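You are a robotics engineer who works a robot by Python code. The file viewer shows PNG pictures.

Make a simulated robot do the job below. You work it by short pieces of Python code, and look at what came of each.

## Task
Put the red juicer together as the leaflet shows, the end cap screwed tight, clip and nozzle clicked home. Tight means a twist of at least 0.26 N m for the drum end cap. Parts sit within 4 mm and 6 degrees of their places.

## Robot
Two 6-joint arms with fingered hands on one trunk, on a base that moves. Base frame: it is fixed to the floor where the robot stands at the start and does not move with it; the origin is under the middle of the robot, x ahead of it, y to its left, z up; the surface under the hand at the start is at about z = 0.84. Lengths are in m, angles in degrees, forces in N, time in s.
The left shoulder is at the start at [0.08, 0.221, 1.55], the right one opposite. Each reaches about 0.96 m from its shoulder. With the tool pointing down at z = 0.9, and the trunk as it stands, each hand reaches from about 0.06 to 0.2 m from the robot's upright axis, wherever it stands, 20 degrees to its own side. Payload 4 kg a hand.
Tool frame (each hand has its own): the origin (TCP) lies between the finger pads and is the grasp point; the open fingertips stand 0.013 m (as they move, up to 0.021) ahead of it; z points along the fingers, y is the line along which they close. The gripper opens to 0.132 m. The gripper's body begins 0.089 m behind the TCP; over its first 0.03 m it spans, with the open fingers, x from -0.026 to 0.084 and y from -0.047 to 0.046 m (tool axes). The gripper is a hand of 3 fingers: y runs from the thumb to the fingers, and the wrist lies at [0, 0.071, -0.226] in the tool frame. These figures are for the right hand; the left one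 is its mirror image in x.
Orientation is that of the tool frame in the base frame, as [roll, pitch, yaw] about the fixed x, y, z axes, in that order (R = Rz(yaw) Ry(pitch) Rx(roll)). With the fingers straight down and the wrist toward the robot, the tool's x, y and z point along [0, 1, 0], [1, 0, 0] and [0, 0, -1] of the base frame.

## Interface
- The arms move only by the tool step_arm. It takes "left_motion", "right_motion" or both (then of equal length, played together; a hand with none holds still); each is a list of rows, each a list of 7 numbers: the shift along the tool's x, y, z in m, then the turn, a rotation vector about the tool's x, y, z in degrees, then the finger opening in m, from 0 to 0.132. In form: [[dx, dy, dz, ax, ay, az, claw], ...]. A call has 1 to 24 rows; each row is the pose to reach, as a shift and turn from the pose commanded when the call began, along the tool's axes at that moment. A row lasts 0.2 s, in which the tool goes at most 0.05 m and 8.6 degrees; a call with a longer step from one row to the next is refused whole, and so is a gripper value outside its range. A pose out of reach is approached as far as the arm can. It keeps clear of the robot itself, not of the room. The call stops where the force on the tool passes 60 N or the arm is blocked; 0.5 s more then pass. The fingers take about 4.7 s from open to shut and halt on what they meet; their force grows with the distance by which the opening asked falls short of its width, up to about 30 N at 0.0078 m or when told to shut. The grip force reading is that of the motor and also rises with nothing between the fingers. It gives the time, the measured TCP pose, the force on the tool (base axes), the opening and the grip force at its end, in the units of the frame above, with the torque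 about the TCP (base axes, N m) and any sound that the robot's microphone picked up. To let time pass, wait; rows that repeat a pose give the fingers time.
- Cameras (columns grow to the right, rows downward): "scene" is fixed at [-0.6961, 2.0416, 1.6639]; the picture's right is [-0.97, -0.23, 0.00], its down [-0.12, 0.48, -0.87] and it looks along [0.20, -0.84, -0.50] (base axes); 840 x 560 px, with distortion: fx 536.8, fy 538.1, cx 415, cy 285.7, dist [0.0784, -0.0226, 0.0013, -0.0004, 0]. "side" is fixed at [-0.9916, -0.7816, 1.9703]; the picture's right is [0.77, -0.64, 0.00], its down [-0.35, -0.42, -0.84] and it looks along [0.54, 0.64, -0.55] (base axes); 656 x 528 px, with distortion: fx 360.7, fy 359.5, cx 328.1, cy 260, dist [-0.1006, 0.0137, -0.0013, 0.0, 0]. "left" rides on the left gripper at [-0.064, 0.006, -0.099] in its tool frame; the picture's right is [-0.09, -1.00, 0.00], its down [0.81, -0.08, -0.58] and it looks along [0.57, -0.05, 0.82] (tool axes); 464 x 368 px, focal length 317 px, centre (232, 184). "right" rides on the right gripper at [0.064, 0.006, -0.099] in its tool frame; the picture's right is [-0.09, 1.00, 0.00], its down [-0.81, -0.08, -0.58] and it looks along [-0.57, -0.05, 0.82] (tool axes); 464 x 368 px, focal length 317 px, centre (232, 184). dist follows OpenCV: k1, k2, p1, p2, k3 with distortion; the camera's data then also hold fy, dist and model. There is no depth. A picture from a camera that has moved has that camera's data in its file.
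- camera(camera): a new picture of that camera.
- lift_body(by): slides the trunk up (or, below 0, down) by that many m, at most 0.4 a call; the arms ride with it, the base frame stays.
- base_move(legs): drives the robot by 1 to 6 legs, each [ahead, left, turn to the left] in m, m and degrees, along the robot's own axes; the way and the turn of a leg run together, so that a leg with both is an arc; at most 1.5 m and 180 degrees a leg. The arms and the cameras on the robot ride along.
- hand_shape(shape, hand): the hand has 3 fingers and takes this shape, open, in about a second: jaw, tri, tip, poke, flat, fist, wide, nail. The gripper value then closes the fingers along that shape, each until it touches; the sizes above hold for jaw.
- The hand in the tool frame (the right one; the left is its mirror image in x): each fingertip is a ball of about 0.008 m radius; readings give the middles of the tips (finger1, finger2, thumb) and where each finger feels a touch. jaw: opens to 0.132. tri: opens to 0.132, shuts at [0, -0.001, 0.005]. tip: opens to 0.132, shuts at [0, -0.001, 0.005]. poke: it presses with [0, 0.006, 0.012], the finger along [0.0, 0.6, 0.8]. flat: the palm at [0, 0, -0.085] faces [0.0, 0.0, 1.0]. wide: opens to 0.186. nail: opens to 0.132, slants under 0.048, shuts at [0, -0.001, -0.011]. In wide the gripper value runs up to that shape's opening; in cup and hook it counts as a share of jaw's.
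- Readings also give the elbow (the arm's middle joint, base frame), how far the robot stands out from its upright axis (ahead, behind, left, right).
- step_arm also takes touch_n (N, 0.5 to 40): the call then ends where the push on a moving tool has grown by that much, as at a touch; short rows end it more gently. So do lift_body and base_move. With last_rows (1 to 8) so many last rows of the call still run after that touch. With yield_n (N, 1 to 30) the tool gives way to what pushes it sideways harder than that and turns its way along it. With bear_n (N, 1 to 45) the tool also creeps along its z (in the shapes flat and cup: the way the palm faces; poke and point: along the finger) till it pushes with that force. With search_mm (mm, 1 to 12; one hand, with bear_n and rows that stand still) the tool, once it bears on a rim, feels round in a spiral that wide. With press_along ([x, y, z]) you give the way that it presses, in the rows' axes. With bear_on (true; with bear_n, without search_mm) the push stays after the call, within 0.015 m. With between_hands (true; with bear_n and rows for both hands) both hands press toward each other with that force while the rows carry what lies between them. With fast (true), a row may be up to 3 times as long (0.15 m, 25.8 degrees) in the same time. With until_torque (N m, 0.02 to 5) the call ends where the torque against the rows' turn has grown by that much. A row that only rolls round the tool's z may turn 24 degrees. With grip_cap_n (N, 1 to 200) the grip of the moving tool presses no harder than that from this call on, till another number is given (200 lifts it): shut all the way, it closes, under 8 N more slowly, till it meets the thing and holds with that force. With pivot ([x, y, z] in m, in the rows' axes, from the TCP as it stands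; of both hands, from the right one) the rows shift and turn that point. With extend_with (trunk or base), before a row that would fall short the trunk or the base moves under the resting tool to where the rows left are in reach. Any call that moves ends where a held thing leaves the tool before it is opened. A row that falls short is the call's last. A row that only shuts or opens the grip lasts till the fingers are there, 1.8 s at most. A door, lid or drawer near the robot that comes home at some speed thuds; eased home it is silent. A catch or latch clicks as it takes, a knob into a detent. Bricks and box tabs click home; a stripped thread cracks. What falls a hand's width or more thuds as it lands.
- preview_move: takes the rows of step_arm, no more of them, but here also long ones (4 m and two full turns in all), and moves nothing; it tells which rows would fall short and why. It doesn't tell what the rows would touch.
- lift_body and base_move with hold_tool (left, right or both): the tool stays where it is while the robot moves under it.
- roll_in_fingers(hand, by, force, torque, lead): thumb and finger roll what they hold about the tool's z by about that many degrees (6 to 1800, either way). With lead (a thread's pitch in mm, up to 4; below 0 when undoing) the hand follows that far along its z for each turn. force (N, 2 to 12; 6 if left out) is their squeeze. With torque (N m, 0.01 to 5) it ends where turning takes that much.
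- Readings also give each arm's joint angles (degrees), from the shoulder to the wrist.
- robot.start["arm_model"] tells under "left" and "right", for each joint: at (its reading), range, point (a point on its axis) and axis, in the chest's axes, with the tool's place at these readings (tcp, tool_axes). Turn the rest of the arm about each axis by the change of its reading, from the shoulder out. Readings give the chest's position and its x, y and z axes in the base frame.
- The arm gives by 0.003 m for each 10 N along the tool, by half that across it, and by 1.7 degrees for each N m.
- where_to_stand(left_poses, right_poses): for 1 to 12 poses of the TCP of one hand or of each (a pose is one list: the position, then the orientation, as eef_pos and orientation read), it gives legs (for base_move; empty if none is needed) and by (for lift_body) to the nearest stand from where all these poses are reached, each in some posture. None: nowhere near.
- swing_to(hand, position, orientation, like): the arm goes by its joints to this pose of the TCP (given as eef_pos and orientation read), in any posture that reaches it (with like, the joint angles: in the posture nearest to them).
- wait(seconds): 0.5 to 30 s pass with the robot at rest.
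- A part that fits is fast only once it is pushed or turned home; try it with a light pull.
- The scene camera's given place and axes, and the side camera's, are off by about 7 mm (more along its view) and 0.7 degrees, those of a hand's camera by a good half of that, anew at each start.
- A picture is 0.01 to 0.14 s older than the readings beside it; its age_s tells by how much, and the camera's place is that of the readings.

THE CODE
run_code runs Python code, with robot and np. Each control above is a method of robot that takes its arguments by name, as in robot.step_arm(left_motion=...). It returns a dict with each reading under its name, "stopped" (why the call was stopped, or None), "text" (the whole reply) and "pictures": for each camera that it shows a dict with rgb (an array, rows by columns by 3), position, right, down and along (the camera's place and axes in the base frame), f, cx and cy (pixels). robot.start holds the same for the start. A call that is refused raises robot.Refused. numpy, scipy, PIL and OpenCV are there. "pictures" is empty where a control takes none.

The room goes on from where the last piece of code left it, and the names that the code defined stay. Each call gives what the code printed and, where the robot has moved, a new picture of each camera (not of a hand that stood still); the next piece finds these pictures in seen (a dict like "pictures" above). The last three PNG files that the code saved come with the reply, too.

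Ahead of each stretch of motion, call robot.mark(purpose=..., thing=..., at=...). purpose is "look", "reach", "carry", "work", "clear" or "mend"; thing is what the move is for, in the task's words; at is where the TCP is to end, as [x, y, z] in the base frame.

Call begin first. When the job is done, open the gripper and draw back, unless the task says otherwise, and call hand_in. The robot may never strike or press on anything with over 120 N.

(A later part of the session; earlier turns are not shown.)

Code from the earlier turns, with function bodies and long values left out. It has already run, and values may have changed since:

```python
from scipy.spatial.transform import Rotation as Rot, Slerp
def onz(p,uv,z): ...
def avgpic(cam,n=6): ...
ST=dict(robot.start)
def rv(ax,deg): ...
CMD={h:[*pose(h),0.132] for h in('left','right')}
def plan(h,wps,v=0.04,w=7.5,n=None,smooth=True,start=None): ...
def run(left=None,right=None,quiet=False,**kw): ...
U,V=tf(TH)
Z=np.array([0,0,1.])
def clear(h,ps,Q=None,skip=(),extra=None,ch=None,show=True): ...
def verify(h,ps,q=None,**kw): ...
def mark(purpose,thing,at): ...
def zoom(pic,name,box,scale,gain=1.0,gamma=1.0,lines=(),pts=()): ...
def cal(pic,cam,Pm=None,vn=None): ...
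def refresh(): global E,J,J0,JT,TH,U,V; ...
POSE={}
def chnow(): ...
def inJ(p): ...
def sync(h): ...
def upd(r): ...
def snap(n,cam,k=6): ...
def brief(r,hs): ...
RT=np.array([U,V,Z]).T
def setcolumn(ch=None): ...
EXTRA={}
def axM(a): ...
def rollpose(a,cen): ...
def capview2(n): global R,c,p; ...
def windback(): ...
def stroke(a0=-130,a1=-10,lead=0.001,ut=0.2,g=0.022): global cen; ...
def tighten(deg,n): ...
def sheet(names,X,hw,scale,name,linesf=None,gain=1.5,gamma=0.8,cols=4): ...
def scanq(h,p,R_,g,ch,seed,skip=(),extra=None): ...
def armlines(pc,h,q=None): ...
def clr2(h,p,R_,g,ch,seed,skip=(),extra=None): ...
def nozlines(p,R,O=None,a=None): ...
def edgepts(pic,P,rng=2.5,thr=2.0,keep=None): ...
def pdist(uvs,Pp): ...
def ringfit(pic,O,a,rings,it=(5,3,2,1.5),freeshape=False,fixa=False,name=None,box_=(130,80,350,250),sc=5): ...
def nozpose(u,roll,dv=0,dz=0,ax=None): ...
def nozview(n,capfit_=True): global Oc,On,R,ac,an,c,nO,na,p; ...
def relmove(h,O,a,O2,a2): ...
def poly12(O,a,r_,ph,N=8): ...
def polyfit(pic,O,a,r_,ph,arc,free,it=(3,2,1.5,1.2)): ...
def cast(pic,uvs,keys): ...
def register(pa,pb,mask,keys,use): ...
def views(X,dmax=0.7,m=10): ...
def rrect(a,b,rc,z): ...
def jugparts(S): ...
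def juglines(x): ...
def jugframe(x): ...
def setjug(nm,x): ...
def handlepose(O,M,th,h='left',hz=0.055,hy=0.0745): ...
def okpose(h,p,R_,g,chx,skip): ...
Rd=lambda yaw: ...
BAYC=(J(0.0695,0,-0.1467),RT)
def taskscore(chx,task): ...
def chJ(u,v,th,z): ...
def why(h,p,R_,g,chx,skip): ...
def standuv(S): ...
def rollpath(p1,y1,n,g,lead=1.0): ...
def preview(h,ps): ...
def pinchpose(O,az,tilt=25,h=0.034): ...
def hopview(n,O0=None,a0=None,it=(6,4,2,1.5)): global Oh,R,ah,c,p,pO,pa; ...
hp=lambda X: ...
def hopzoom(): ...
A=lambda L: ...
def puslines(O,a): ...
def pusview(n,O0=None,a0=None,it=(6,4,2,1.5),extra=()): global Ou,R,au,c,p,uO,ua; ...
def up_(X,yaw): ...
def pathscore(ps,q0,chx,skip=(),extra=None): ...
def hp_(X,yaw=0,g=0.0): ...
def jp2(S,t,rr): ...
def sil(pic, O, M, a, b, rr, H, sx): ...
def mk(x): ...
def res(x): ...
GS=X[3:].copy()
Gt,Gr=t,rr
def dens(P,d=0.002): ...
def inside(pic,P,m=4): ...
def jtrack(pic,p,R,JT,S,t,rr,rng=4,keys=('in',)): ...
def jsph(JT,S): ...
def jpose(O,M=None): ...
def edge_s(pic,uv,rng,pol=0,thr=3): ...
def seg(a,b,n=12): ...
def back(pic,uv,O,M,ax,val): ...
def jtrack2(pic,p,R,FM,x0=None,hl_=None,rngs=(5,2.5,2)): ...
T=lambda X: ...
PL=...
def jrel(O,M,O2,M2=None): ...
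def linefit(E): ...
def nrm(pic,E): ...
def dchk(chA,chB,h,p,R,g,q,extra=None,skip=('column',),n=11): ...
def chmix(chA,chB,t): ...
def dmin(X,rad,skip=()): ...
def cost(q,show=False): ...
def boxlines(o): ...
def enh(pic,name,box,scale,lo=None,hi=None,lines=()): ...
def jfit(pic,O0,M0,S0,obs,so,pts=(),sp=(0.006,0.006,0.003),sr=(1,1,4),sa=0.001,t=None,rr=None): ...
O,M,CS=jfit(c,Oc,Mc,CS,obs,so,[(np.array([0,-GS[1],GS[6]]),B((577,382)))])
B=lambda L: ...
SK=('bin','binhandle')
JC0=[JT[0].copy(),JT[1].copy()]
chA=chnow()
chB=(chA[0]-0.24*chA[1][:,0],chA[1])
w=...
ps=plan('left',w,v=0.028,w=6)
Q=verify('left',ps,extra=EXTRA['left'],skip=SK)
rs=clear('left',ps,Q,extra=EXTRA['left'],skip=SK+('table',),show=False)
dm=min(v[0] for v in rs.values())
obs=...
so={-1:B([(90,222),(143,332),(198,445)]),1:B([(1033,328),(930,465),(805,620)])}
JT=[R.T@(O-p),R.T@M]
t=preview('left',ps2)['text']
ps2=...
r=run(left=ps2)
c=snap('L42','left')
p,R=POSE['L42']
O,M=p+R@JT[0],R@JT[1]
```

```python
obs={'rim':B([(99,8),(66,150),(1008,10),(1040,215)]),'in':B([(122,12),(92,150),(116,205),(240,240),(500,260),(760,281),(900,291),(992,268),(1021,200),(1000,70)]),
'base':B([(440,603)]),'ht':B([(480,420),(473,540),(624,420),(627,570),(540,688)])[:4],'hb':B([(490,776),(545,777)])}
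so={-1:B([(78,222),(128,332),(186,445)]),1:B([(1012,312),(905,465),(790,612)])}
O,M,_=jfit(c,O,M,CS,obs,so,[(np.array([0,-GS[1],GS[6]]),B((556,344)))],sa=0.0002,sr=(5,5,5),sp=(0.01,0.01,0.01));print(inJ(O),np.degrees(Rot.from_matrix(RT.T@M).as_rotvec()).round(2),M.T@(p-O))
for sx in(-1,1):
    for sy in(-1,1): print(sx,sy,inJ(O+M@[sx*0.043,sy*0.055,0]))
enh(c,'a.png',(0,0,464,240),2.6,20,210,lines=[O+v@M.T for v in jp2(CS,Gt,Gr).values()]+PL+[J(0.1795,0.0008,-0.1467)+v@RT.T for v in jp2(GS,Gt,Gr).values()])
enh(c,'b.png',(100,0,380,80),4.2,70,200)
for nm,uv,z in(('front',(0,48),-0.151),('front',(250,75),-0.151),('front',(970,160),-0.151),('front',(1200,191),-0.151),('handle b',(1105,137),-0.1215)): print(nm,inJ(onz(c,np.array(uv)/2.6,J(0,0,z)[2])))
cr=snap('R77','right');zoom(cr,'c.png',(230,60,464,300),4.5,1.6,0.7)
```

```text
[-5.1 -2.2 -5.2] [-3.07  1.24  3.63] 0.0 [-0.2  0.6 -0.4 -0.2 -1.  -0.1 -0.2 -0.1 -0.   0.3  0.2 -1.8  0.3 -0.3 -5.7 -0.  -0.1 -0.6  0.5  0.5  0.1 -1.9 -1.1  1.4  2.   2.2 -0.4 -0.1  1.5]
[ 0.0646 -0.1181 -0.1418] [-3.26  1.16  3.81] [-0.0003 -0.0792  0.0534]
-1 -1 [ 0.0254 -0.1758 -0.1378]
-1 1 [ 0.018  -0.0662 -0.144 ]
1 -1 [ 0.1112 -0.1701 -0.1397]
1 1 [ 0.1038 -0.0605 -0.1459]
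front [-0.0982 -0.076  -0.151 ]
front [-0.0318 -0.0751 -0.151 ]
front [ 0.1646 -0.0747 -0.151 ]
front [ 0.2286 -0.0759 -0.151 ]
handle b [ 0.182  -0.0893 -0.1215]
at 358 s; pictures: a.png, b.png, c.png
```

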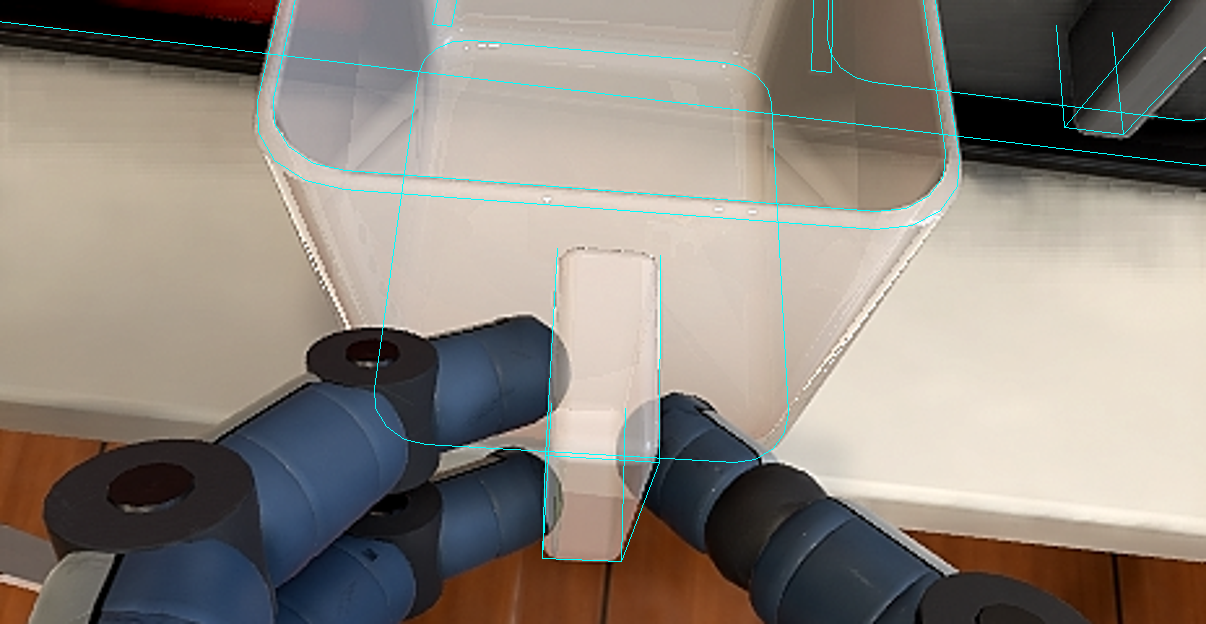

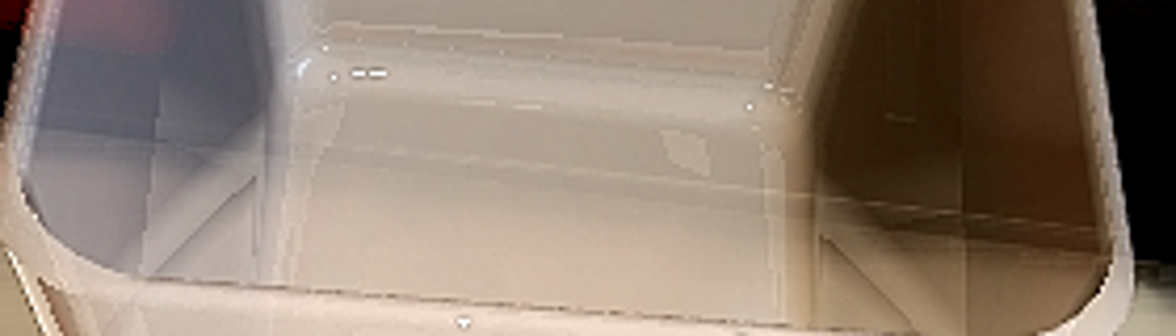

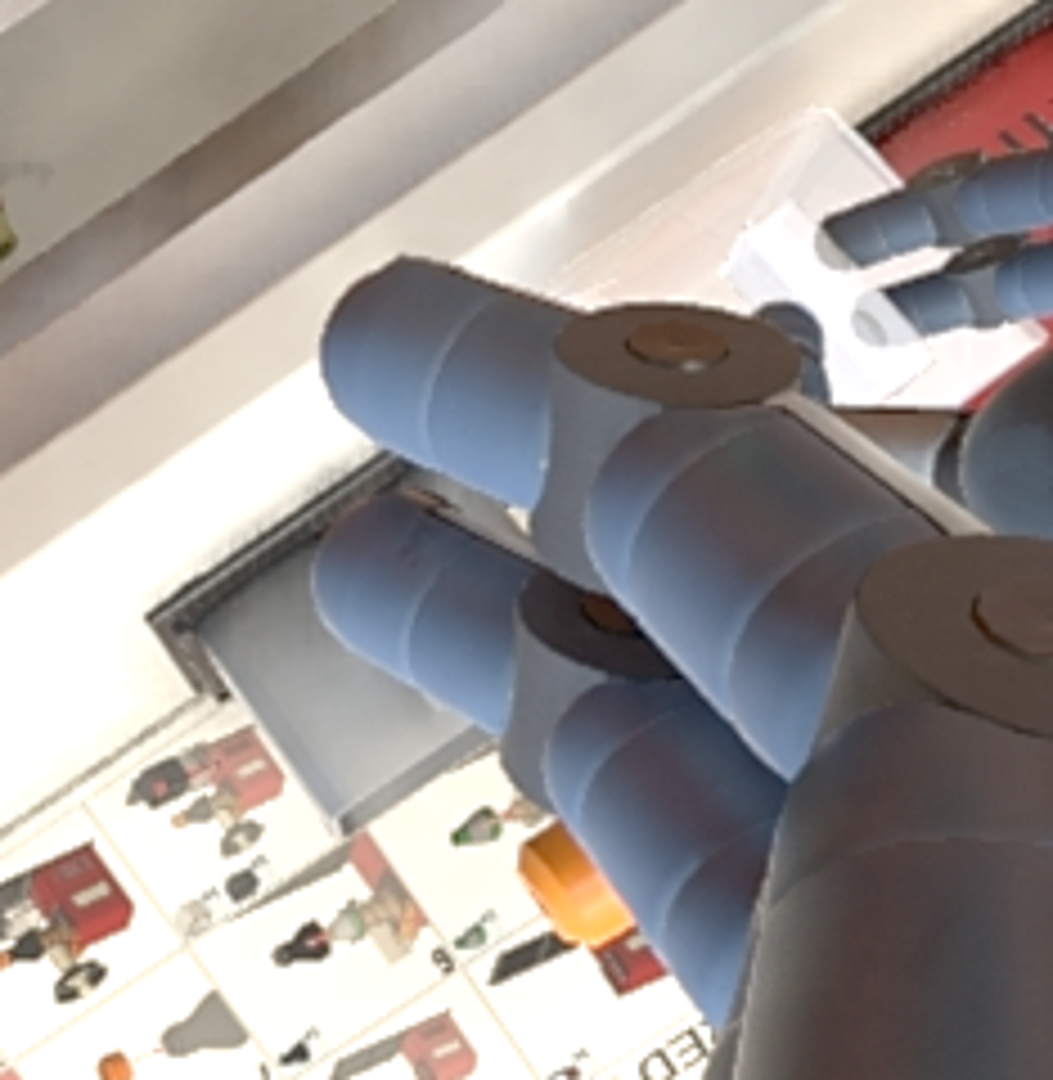

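```python
for uv in((885,117),(918,121)): print(inJ(onz(c,np.array(uv)/4.2+[100,0],J(0,0,-0.1407)[2])))
p0,R0,g=CMD['left'];tg=p0+RT@[0.002,-0.006,0.0]
mark('mend','clear jug',tg)
r=run(left=plan('left',[(tg,rv(U,1.0)@R0,0.0)],n=3,smooth=False))
c=snap('L43','left');p,R=POSE['L43'];print(inJ(p),inJ(CMD['left'][0]))
O,M=p+R@JT[0],R@JT[1];print(inJ(O),np.degrees(Rot.from_matrix(RT.T@M).as_rotvec()).round(2))
enh(c,'a.png',(0,0,464,240),2.6,20,210,lines=[O+v@M.T for v in jp2(CS,Gt,Gr).values()]+PL)
enh(c,'b.png',(80,0,400,240),3.6,40,210)
enh(c,'c.png',(130,0,350,60),5.4,70,190)
```

```text
[ 0.1165 -0.0619 -0.1407]
[ 0.1219 -0.0619 -0.1407]
left pJ [ 0.0721 -0.1943 -0.0845] F [-0.1 -0.4 -0.3] M [-0.1  -0.01  0.01] w 0.0108 gf 29.8 q [-66.  16.  82. 143.  46. -23.]
  t 359.0 stopped None {'left_touch': [[-0.0123, 0.0082, 0.004], [0.0104, 0.0071, 0.0043], [0.0003, -0.0072, 0.0032]]}
[ 0.0715 -0.1943 -0.0851] [ 0.0698 -0.1963 -0.0836]
[ 0.0703 -0.1153 -0.1364] [0.79 0.08 0.28]
at 359 s; pictures: scene, side, a.png, b.png, c.png
```

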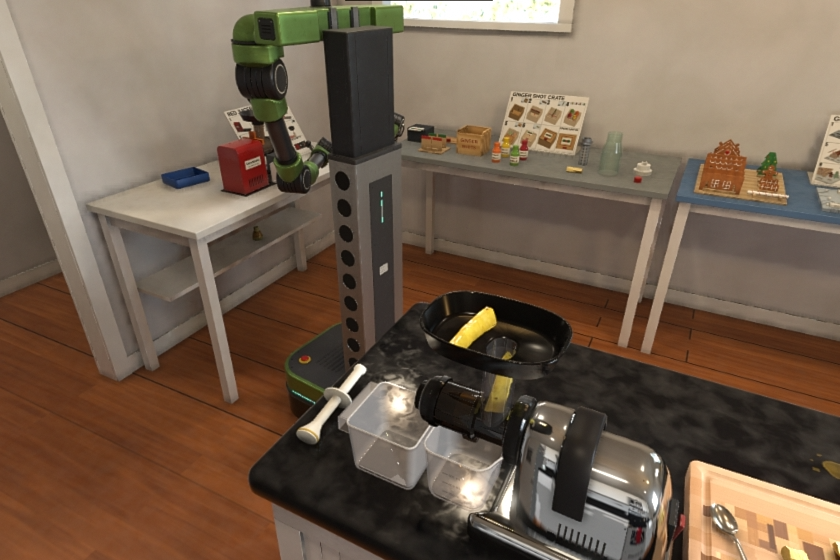

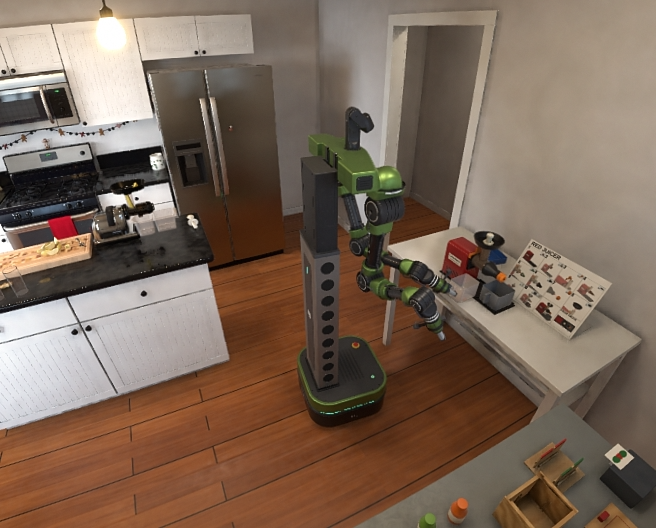

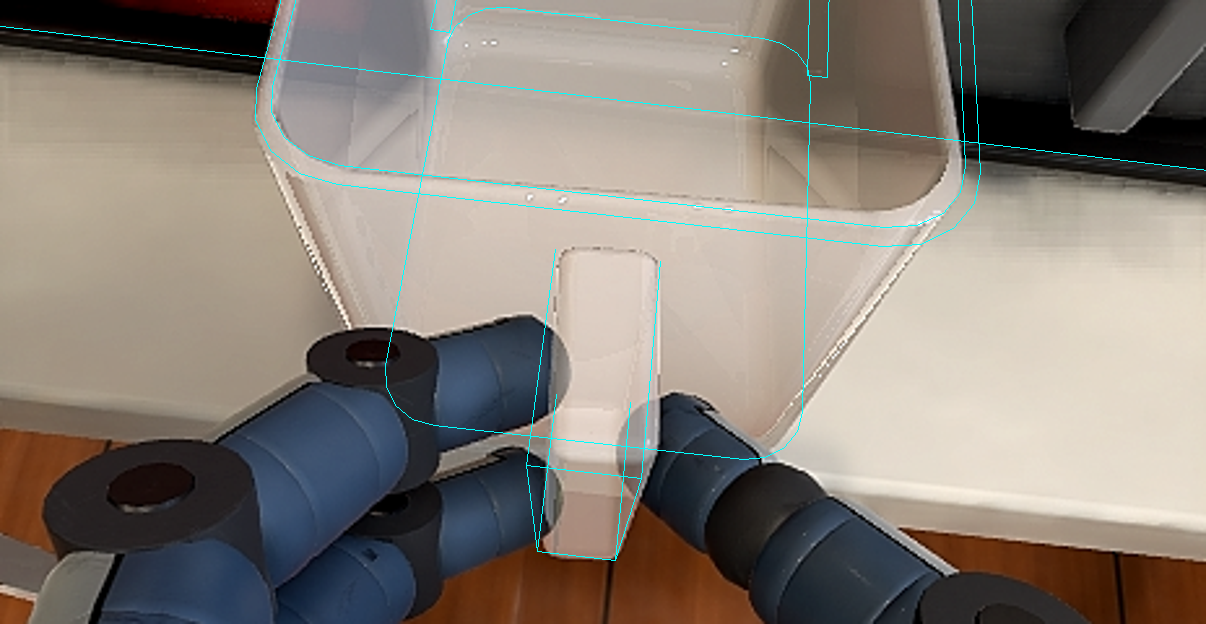

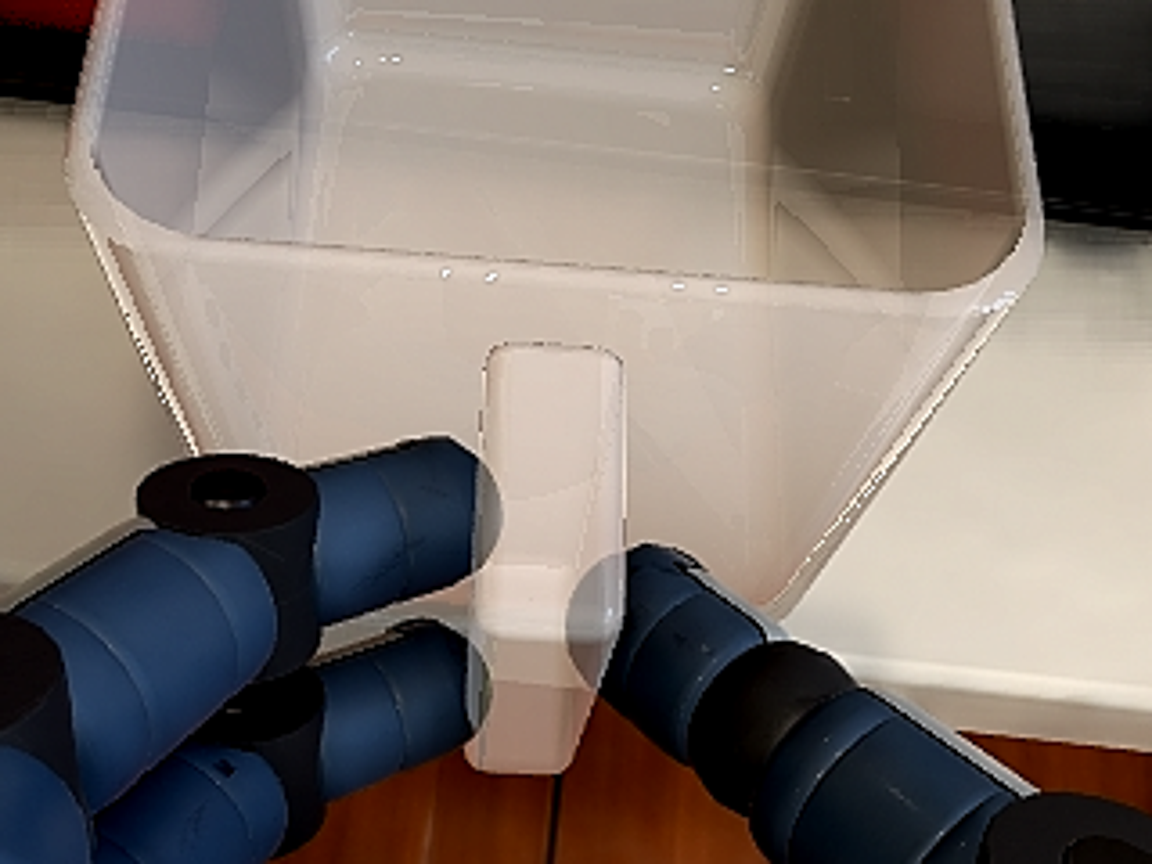

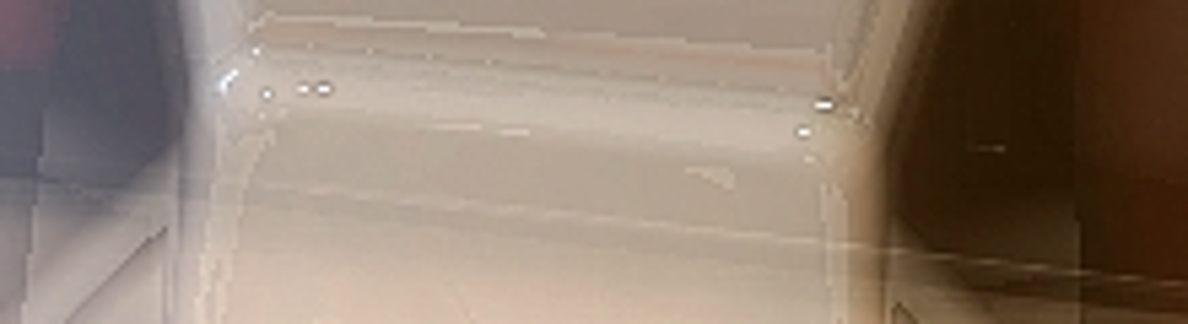

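```python
obs={'rim':B([(99,8),(66,150),(1009,10),(1041,215)]),'in':B([(123,12),(93,150),(117,205),(240,239),(500,259),(760,281),(900,291),(992,269),(1022,200),(1001,70)]),
'base':B([(600,45),(450,35)]),'ht':B([(480,420),(472,540),(625,420),(627,570)]),'hb':B([(490,772),(545,774)])}
so={-1:B([(78,222),(129,332),(187,445)]),1:B([(1013,312),(906,465),(790,612)])}
O,M,_=jfit(c,O,M,CS,obs,so,[(np.array([0,-GS[1],GS[6]]),B((556,344)))],sa=0.0002,sr=(5,5,5),sp=(0.01,0.01,0.01));print(inJ(O),np.degrees(Rot.from_matrix(RT.T@M).as_rotvec()).round(2),M.T@(p-O))
for sx in(-1,1):
    for sy in(-1,1): print(sx,sy,inJ(O+M@[sx*0.043,sy*0.055,0]))
for uv in((966,147),(1006,150)): print('rib',inJ(onz(c,np.array(uv)/5.4+[130,0],J(0,0,-0.1407)[2])))
for nm,uv,z in(('front',(0,47),-0.151),('front',(250,75),-0.151),('front',(970,158),-0.151),('front',(1200,186),-0.151),('handle b',(1100,131),-0.1215)): print(nm,inJ(onz(c,np.array(uv)/2.6,J(0,0,z)[2])))
enh(c,'b.png',(80,0,400,240),3.6,40,210,lines=[O+v@M.T for v in jp2(CS,Gt,Gr).values()])
s=cal(avgpic('side',16),'side');zoom(s,'c.png',(435,245,515,315),12,1.2,0.8)
```

```text
[-5.1 -1.1 -2.1] [-1.48  1.27  3.61] -0.0008 [-1.1  0.6 -1.7 -0.4 -1.9 -0.3 -0.1 -0.5 -0.4  0.2  0.1 -1.3  0.1 -1.1  1.9  1.1 -0.3 -0.1 -0.6  0.4  0.4  0.2 -2.2 -1.7  0.2  2.5  3.7  2.2 -0.1  1.4]
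[ 0.0652 -0.1163 -0.1386] [-0.69  1.32  3.89] [-0.0002 -0.0788  0.0526]
-1 -1 [ 0.026  -0.1741 -0.1369]
-1 1 [ 0.0185 -0.0644 -0.1382]
1 -1 [ 0.1118 -0.1683 -0.1389]
1 1 [ 0.1043 -0.0585 -0.1402]
rib [ 0.116  -0.0597 -0.1407]
rib [ 0.1212 -0.0594 -0.1407]
front [-0.0991 -0.0739 -0.151 ]
front [-0.032  -0.0733 -0.151 ]
front [ 0.1655 -0.0724 -0.151 ]
front [ 0.2298 -0.0726 -0.151 ]
handle b [ 0.1819 -0.0868 -0.1215]
at 359 s; pictures: b.png, c.png
```

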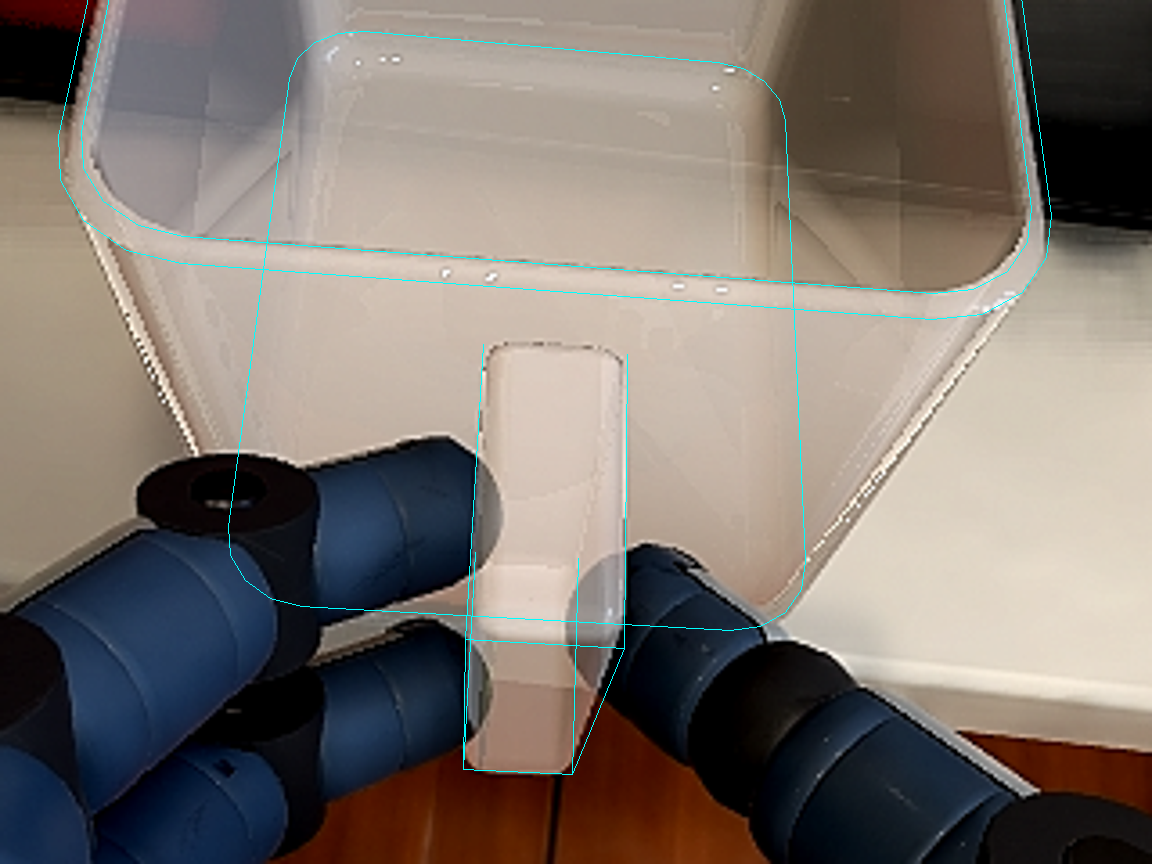

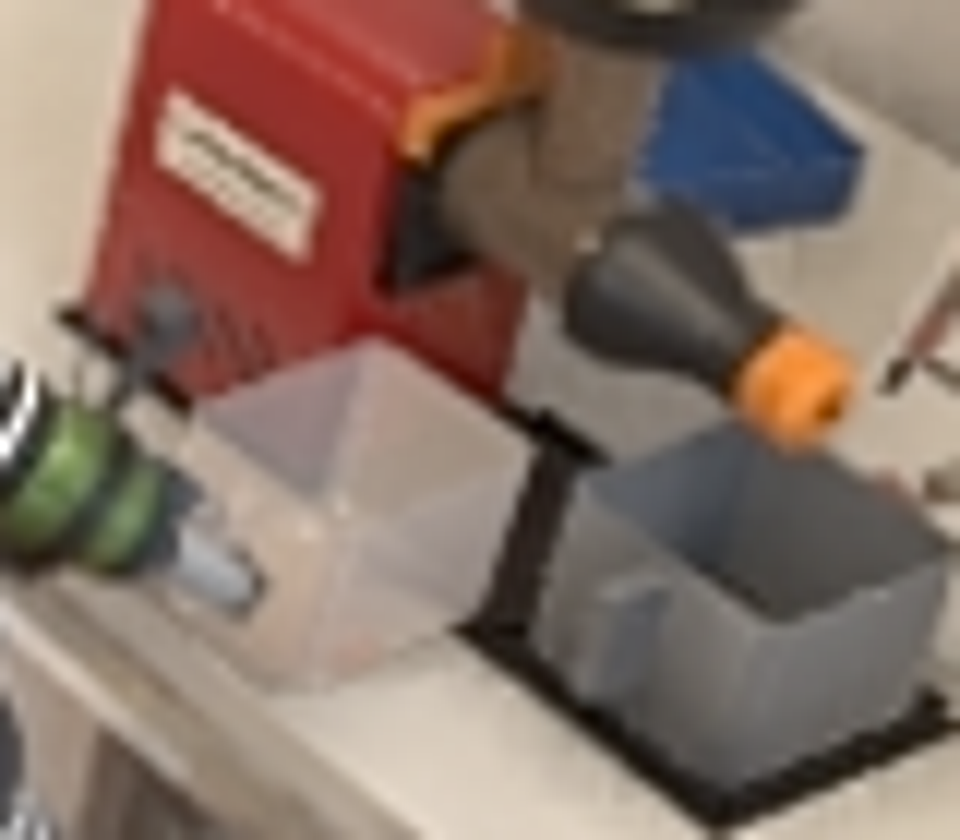

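```python
JT=[R.T@(O-p),R.T@M];EXTRA['left']=jsph(JT,CS);POSE['L43']=POSE.pop('L43')
M2=RT@rv(Z,0.3)@rv(np.array([0,1.,0]),0.3)
ps=plan('left',[jrel(O,M,J(0.068,-0.1165,-0.1395),M2)],n=3,smooth=False)
ps+=plan('left',[jrel(O,M,J(0.068,-0.06,-0.1405),M2)],v=0.006,smooth=False,start=ps[-1])
Q=verify('left',ps,extra=EXTRA['left'],skip=SK)
mark('carry','clear jug',jrel(O,M,J(0.068,0,-0.145),M2)[0])
r=run(left=ps,touch_n=4)
c=snap('L44','left');p,R=POSE['L44'];print(inJ(p),inJ(CMD['left'][0]))
O,M=p+R@JT[0],R@JT[1];print(inJ(O),np.degrees(Rot.from_matrix(RT.T@M).as_rotvec()).round(2))
enh(c,'a.png',(0,0,464,240),2.6,0,190,lines=[O+v@M.T for v in jp2(CS,Gt,Gr).values()]+PL)
enh(c,'b.png',(80,0,400,240),3.6,40,200)
```

```text
rows 13 maxerr 0.0001 at 12 qmin [-65.  13.  80. 144.  38. -35.] qmax [-58.  17.  85. 153.  45. -25.] end [-58.  17.  80. 153.  38. -35.] maxstep 1.0
clear {'table': (0.015, 12, 'held'), 'motor': (0.018, 0, 'held'), 'jug': (0.012, 12, 'held'), 'bracket': (0.013, 6, 'held'), 'drum': (0.023, 9, 'held'), 'capd': (0.015, 11, 'held'), 'capn': (0.036, 10, 'held')}
left pJ [ 0.0687 -0.195  -0.0865] F [ 0.1 -2.3  0. ] M [-0.11 -0.02  0.07] w 0.0112 gf 30.0 q [-65.  14.  85. 146.  43. -27.]
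  t 360.6 stopped stopped in row 5 (left hand): the force on the tool changed by as much as was asked; the commanded pose now lies on the row's line, as far along as the tool got {'left_touch': [[-0.012, 0.0075, 0.0047], [0.0111, 0.0074, 0.0041], [0.0006, -0.007, 0.0037]]}
[ 0.0685 -0.1968 -0.0882] [ 0.0685 -0.1968 -0.0882]
[ 0.0681 -0.118  -0.1407] [0.02 0.31 0.22]
at 361 s; pictures: scene, left, side, a.png, b.png
```

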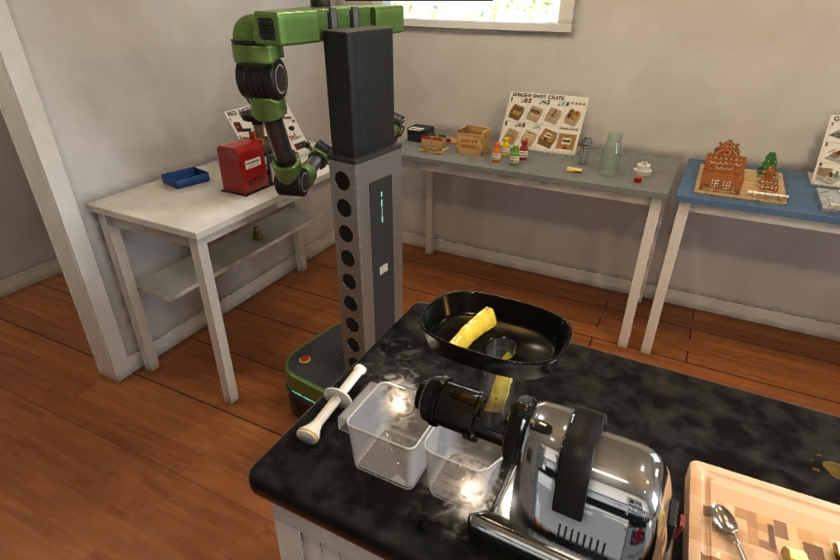

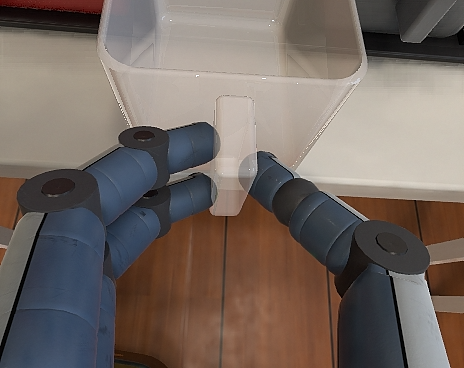

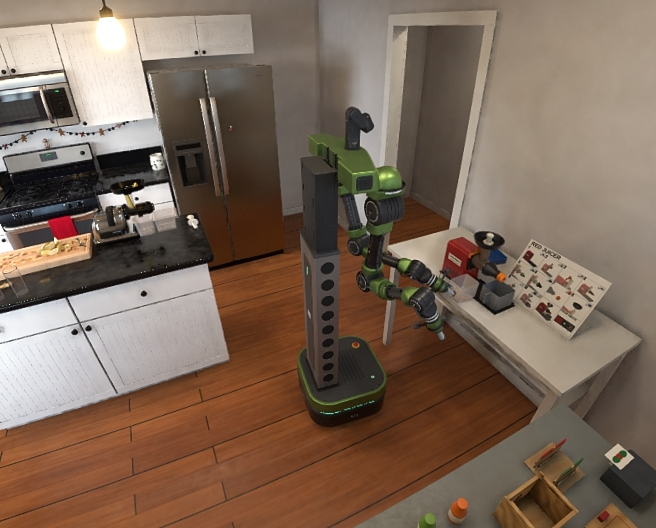

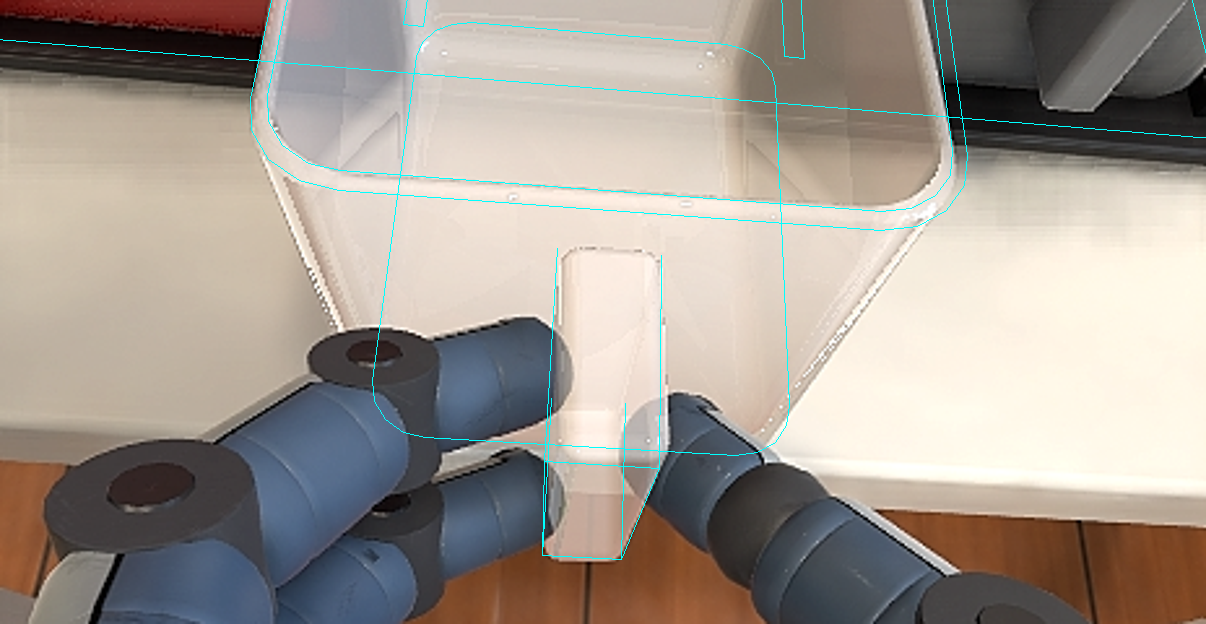

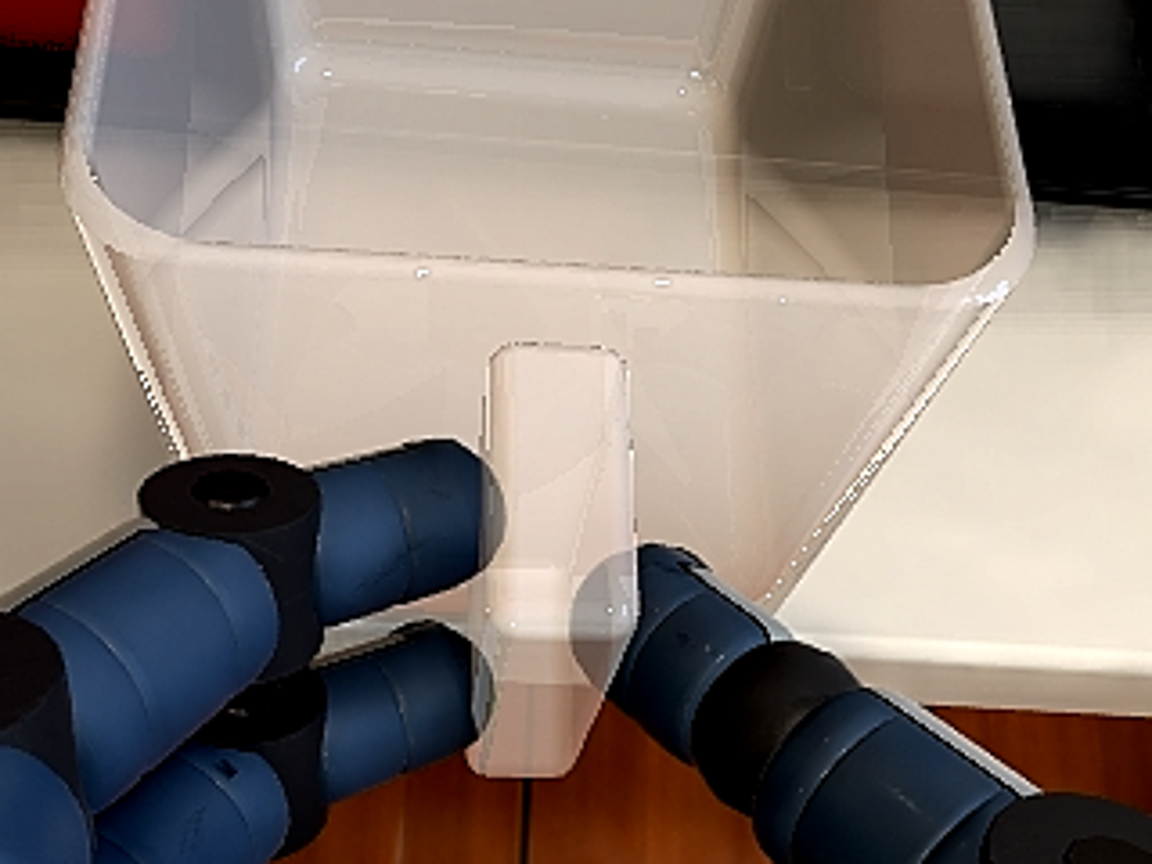

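```python
obs={'rim':B([(89,8),(62,150),(990,10),(1033,210)]),'in':B([(112,12),(89,150),(113,205),(240,243),(500,259),(760,277),(900,285),(987,262),(1014,200),(984,70)]),
'base':B([(600,58),(450,48)]),'ht':B([(481,420),(476,540),(631,420),(638,570)]),'hb':B([(490,776),(545,777)])}
so={-1:B([(73,222),(121,332),(175,445)]),1:B([(1003,312),(893,465),(780,610)])}
O,M,_=jfit(c,O,M,CS,obs,so,[(np.array([0,-GS[1],GS[6]]),B((559,344)))],sa=0.0002,sr=(5,5,5),sp=(0.01,0.01,0.01));print(inJ(O),np.degrees(Rot.from_matrix(RT.T@M).as_rotvec()).round(2),M.T@(p-O))
for sx in(-1,1):
    for sy in(-1,1): print(sx,sy,inJ(O+M@[sx*0.043,sy*0.055,0]))
for uv in((784,86),(811,88)): print('rib',inJ(onz(c,B(uv),J(0,0,-0.1407)[2])))
for nm,uv,z in(('front',(0,70),-0.151),('front',(245,87),-0.151),('front',(970,145),-0.151),('front',(1200,163),-0.151),('handle b',(1070,110),-0.1215)): print(nm,inJ(onz(c,np.array(uv)/2.6,J(0,0,z)[2])))
print('in-hand turn since pick',np.degrees(Rot.from_matrix(R.T@M@JC0[1].T).as_rotvec()).round(1),ST['left_fingertips'])
enh(c,'c.png',(130,0,350,60),5.4,70,200)
```

```text
[-2.7 -1.1 -0.6] [-0.79  0.9   1.61] -0.001 [-0.4  0.4 -2.6 -0.3 -0.8 -0.3 -0.6 -0.1 -0.2  0.3  0.1 -1.3 -0.1 -2.3  1.1  0.6  0.3  0.8  0.3  1.2  0.2  0.1 -2.1 -1.6  0.1  2.8  3.1  1.5 -0.7  1.3]
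[ 0.0653 -0.1191 -0.1413] [-0.76  1.21  1.83] [-0.0005 -0.0785  0.0521]
-1 -1 [ 0.0241 -0.1754 -0.1397]
-1 1 [ 0.0206 -0.0655 -0.1411]
1 -1 [ 0.1101 -0.1727 -0.1415]
1 1 [ 0.1065 -0.0628 -0.143 ]
rib [ 0.1145 -0.0632 -0.1407]
rib [ 0.1198 -0.0631 -0.1407]
front [-0.0871 -0.0767 -0.151 ]
front [-0.0248 -0.0759 -0.151 ]
front [ 0.1718 -0.0759 -0.151 ]
front [ 0.2382 -0.0758 -0.151 ]
handle b [ 0.1798 -0.0905 -0.1215]
in-hand turn since pick [-4.9  3.4 -1.6] [[-0.0119, 0.0123, 0.0038], [0.0118, 0.0113, 0.0042], [0.0, -0.0132, 0.0041]]
at 361 s; pictures: c.png
```

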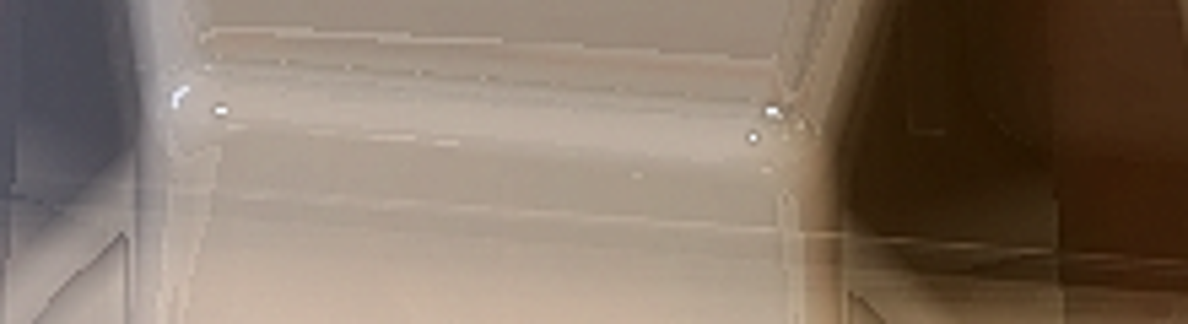

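```python
JT=[R.T@(O-p),R.T@M]
p0,R0,g=CMD['left'];tg=p0+RT@[0.0005,-0.007,0.003]
mark('mend','clear jug',tg)
r=run(left=plan('left',[(tg,rv(U,0.7)@R0,0.0)],n=3,smooth=False))
c=snap('L45','left');p,R=POSE['L45'];print(inJ(p),inJ(CMD['left'][0]))
O,M=p+R@JT[0],R@JT[1];print(inJ(O),np.degrees(Rot.from_matrix(RT.T@M).as_rotvec()).round(2))
enh(c,'a.png',(0,0,464,240),2.6,0,190,lines=[O+v@M.T for v in jp2(CS,Gt,Gr).values()]+PL)
enh(c,'b.png',(80,0,400,240),3.6,40,200)
enh(c,'c.png',(130,0,350,60),5.4,60,190)
```

```text
left pJ [ 0.0702 -0.2017 -0.0846] F [-0.9  0.5 -0.5] M [-0.11  0.01 -0.02] w 0.0111 gf 30.1 q [-66.  14.  85. 144.  43. -26.]
  t 361.7 stopped None {'left_touch': [[-0.0117, 0.0073, 0.004], [0.0109, 0.0074, 0.0041], [0.0003, -0.0075, 0.0027]]}
[ 0.0691 -0.2026 -0.0845] [ 0.069  -0.2038 -0.0852]
[ 0.0658 -0.1243 -0.1367] [-0.11  1.28  1.93]
at 362 s; pictures: scene, left, side, a.png, b.png, c.png
```

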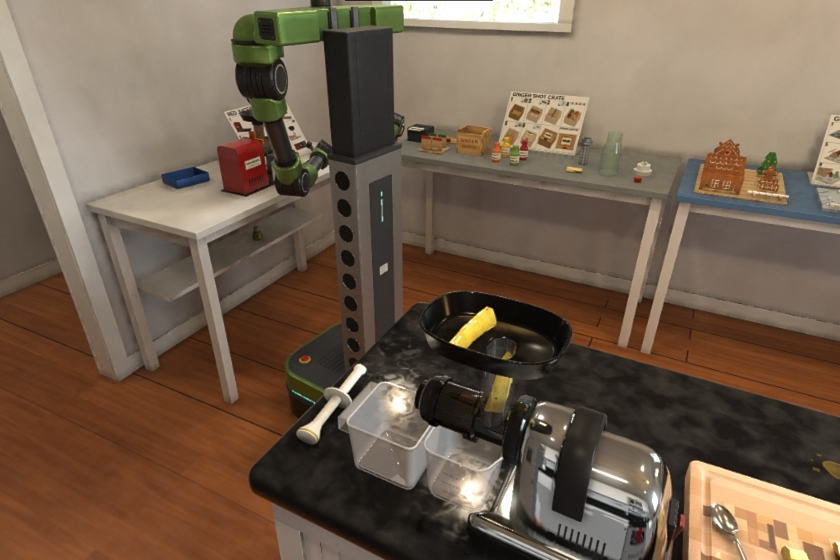

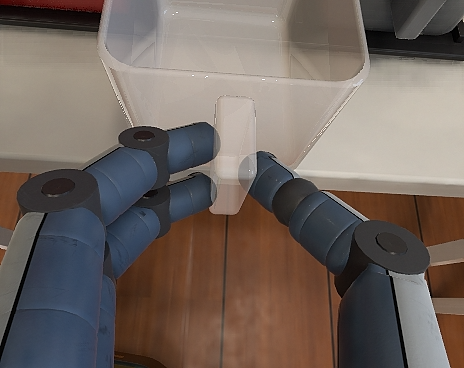

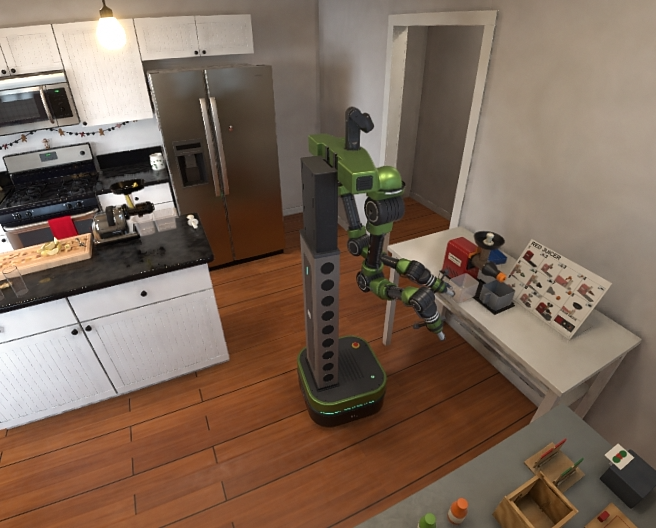

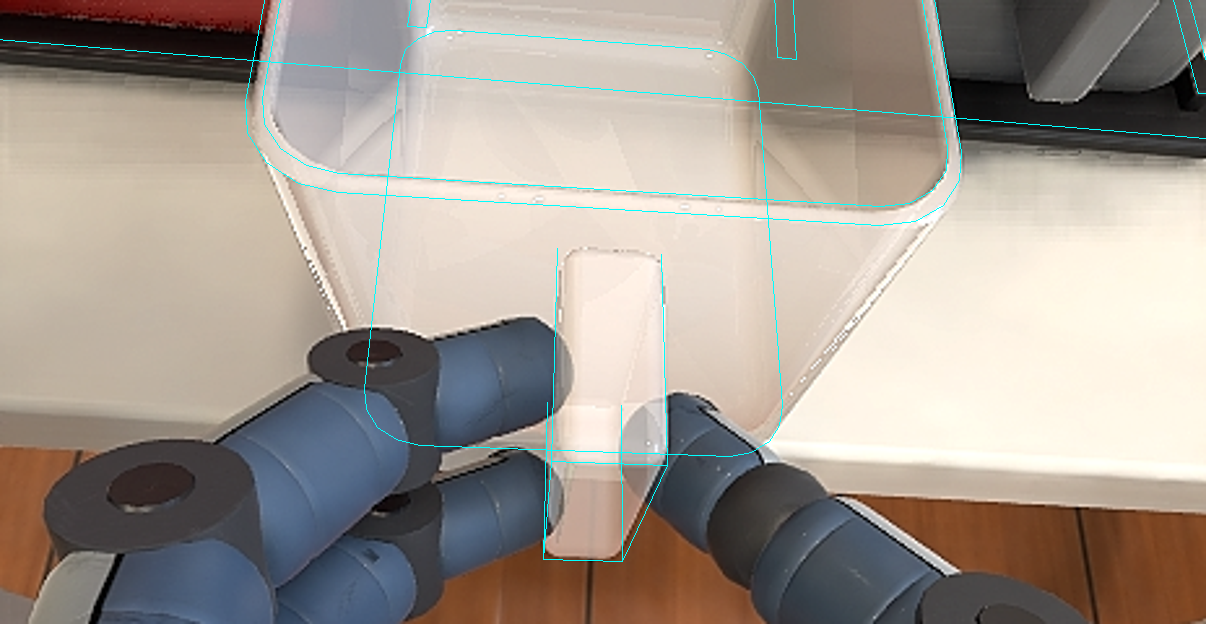

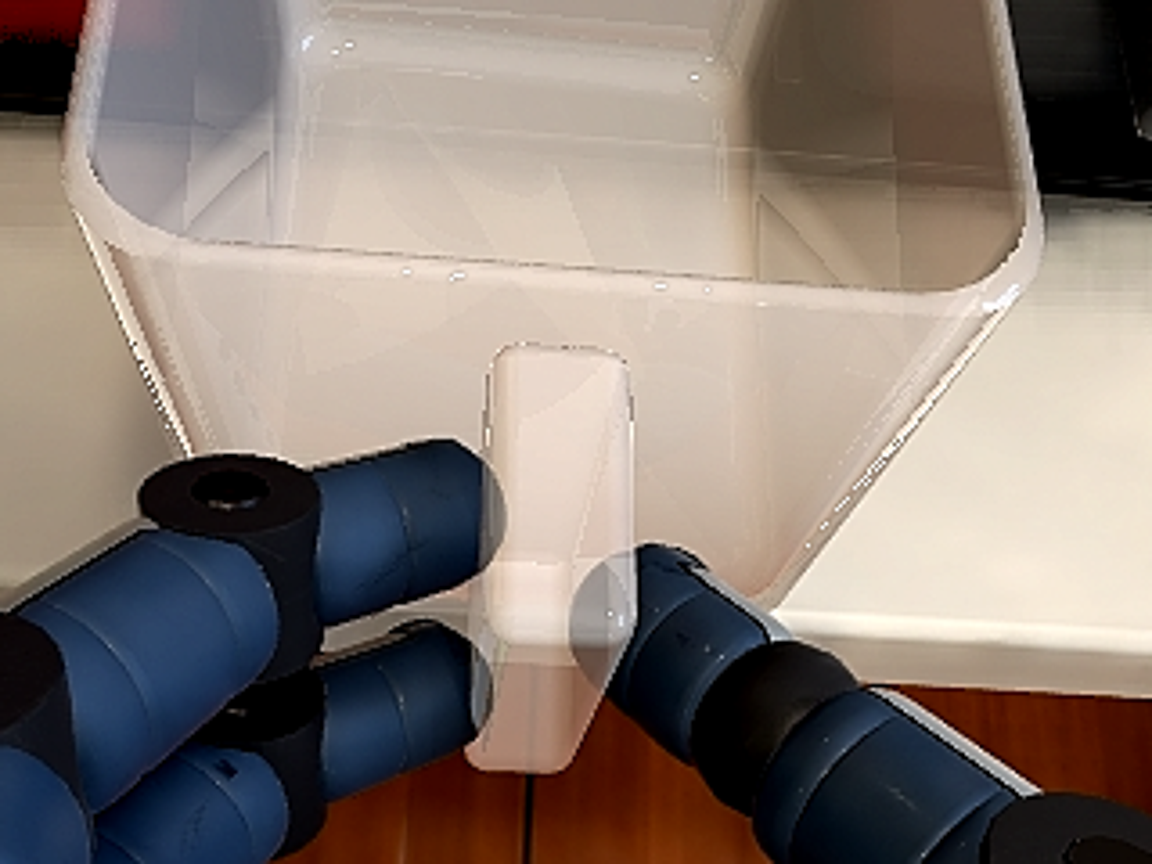

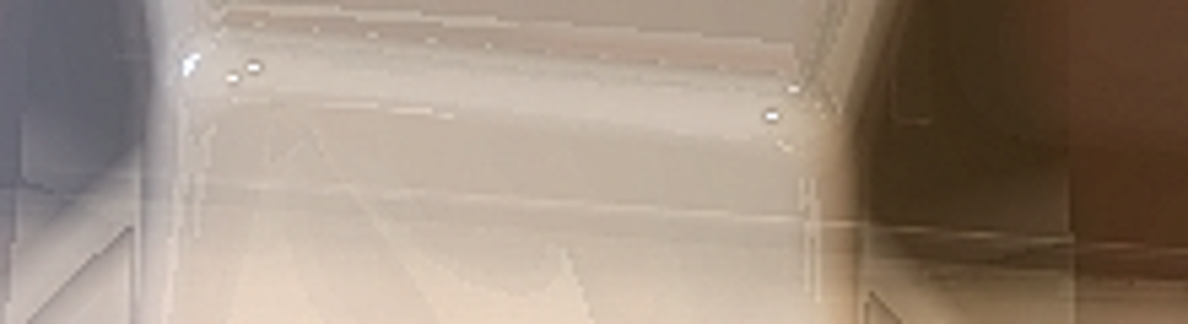

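```python
obs={'rim':B([(87,8),(62,150),(1005,10),(1041,215)]),'in':B([(110,12),(90,150),(114,203),(240,240),(500,260),(760,281),(900,291),(995,267),(1022,200),(997,70)]),
'base':B([(600,41),(450,29)]),'ht':B([(483,420),(475,540),(635,420),(636,570)]),'hb':B([(490,772),(545,774)])}
so={-1:B([(75,222),(124,332),(181,445)]),1:B([(1013,312),(897,465),(778,605)])}
O,M,_=jfit(c,O,M,CS,obs,so,[(np.array([0,-GS[1],GS[6]]),B((561,345)))],sa=0.0002,sr=(5,5,5),sp=(0.01,0.01,0.01));print(inJ(O),np.degrees(Rot.from_matrix(RT.T@M).as_rotvec()).round(2),M.T@(p-O))
for sx in(-1,1):
    for sy in(-1,1): print(sx,sy,inJ(O+M@[sx*0.046,sy*0.058,0]))
for uv in((891,120),(932,123)): print('rib',inJ(onz(c,np.array(uv)/5.4+[130,0],J(0,0,-0.1407)[2])))
for nm,uv,z in(('front',(0,63),-0.151),('front',(245,81),-0.151),('front',(970,141),-0.151),('front',(1200,157),-0.151),('handle b',(1055,102),-0.1215)): print(nm,inJ(onz(c,np.array(uv)/2.6,J(0,0,z)[2])))
enh(c,'a.png',(400,0,464,60),14,0,110)
enh(c,'b.png',(130,0,190,40),16,70,170,lines=[np.array([J(u0,0.06,-0.1407),J(u0,-0.061,-0.1407),J(u1,-0.061,-0.1407),J(u1,0.06,-0.1407)]) for u0,u1 in((0.0112,0.0172),)])
enh(c,'c.png',(130,0,190,40),16,70,170)
```

```text
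[0.4 1.  2.1] [ 1.26  0.26 -0.55] -0.001 [-0.2  0.5 -2.  -0.4 -0.5 -0.4 -0.2 -0.4 -0.2  0.3  0.3 -1.4 -0.1 -1.8  0.9  0.4  0.   1.   0.8  0.6  0.2  0.2 -2.1 -1.6  0.7  2.7  3.3  1.1 -0.5  1.3]
[ 0.0662 -0.1233 -0.1347] [1.14 1.57 1.36] [-0.0004 -0.0783  0.0518]
-1 -1 [ 0.0216 -0.1823 -0.1346]
-1 1 [ 0.0189 -0.0664 -0.1323]
1 -1 [ 0.1135 -0.1801 -0.1371]
1 1 [ 0.1108 -0.0642 -0.1348]
rib [ 0.1145 -0.0614 -0.1407]
rib [ 0.12   -0.0613 -0.1407]
front [-0.0919 -0.0747 -0.151 ]
front [-0.0275 -0.0741 -0.151 ]
front [ 0.1753 -0.0747 -0.151 ]
front [ 0.2438 -0.0738 -0.151 ]
handle b [ 0.1805 -0.0887 -0.1215]
at 362 s; pictures: a.png, b.png, c.png
```

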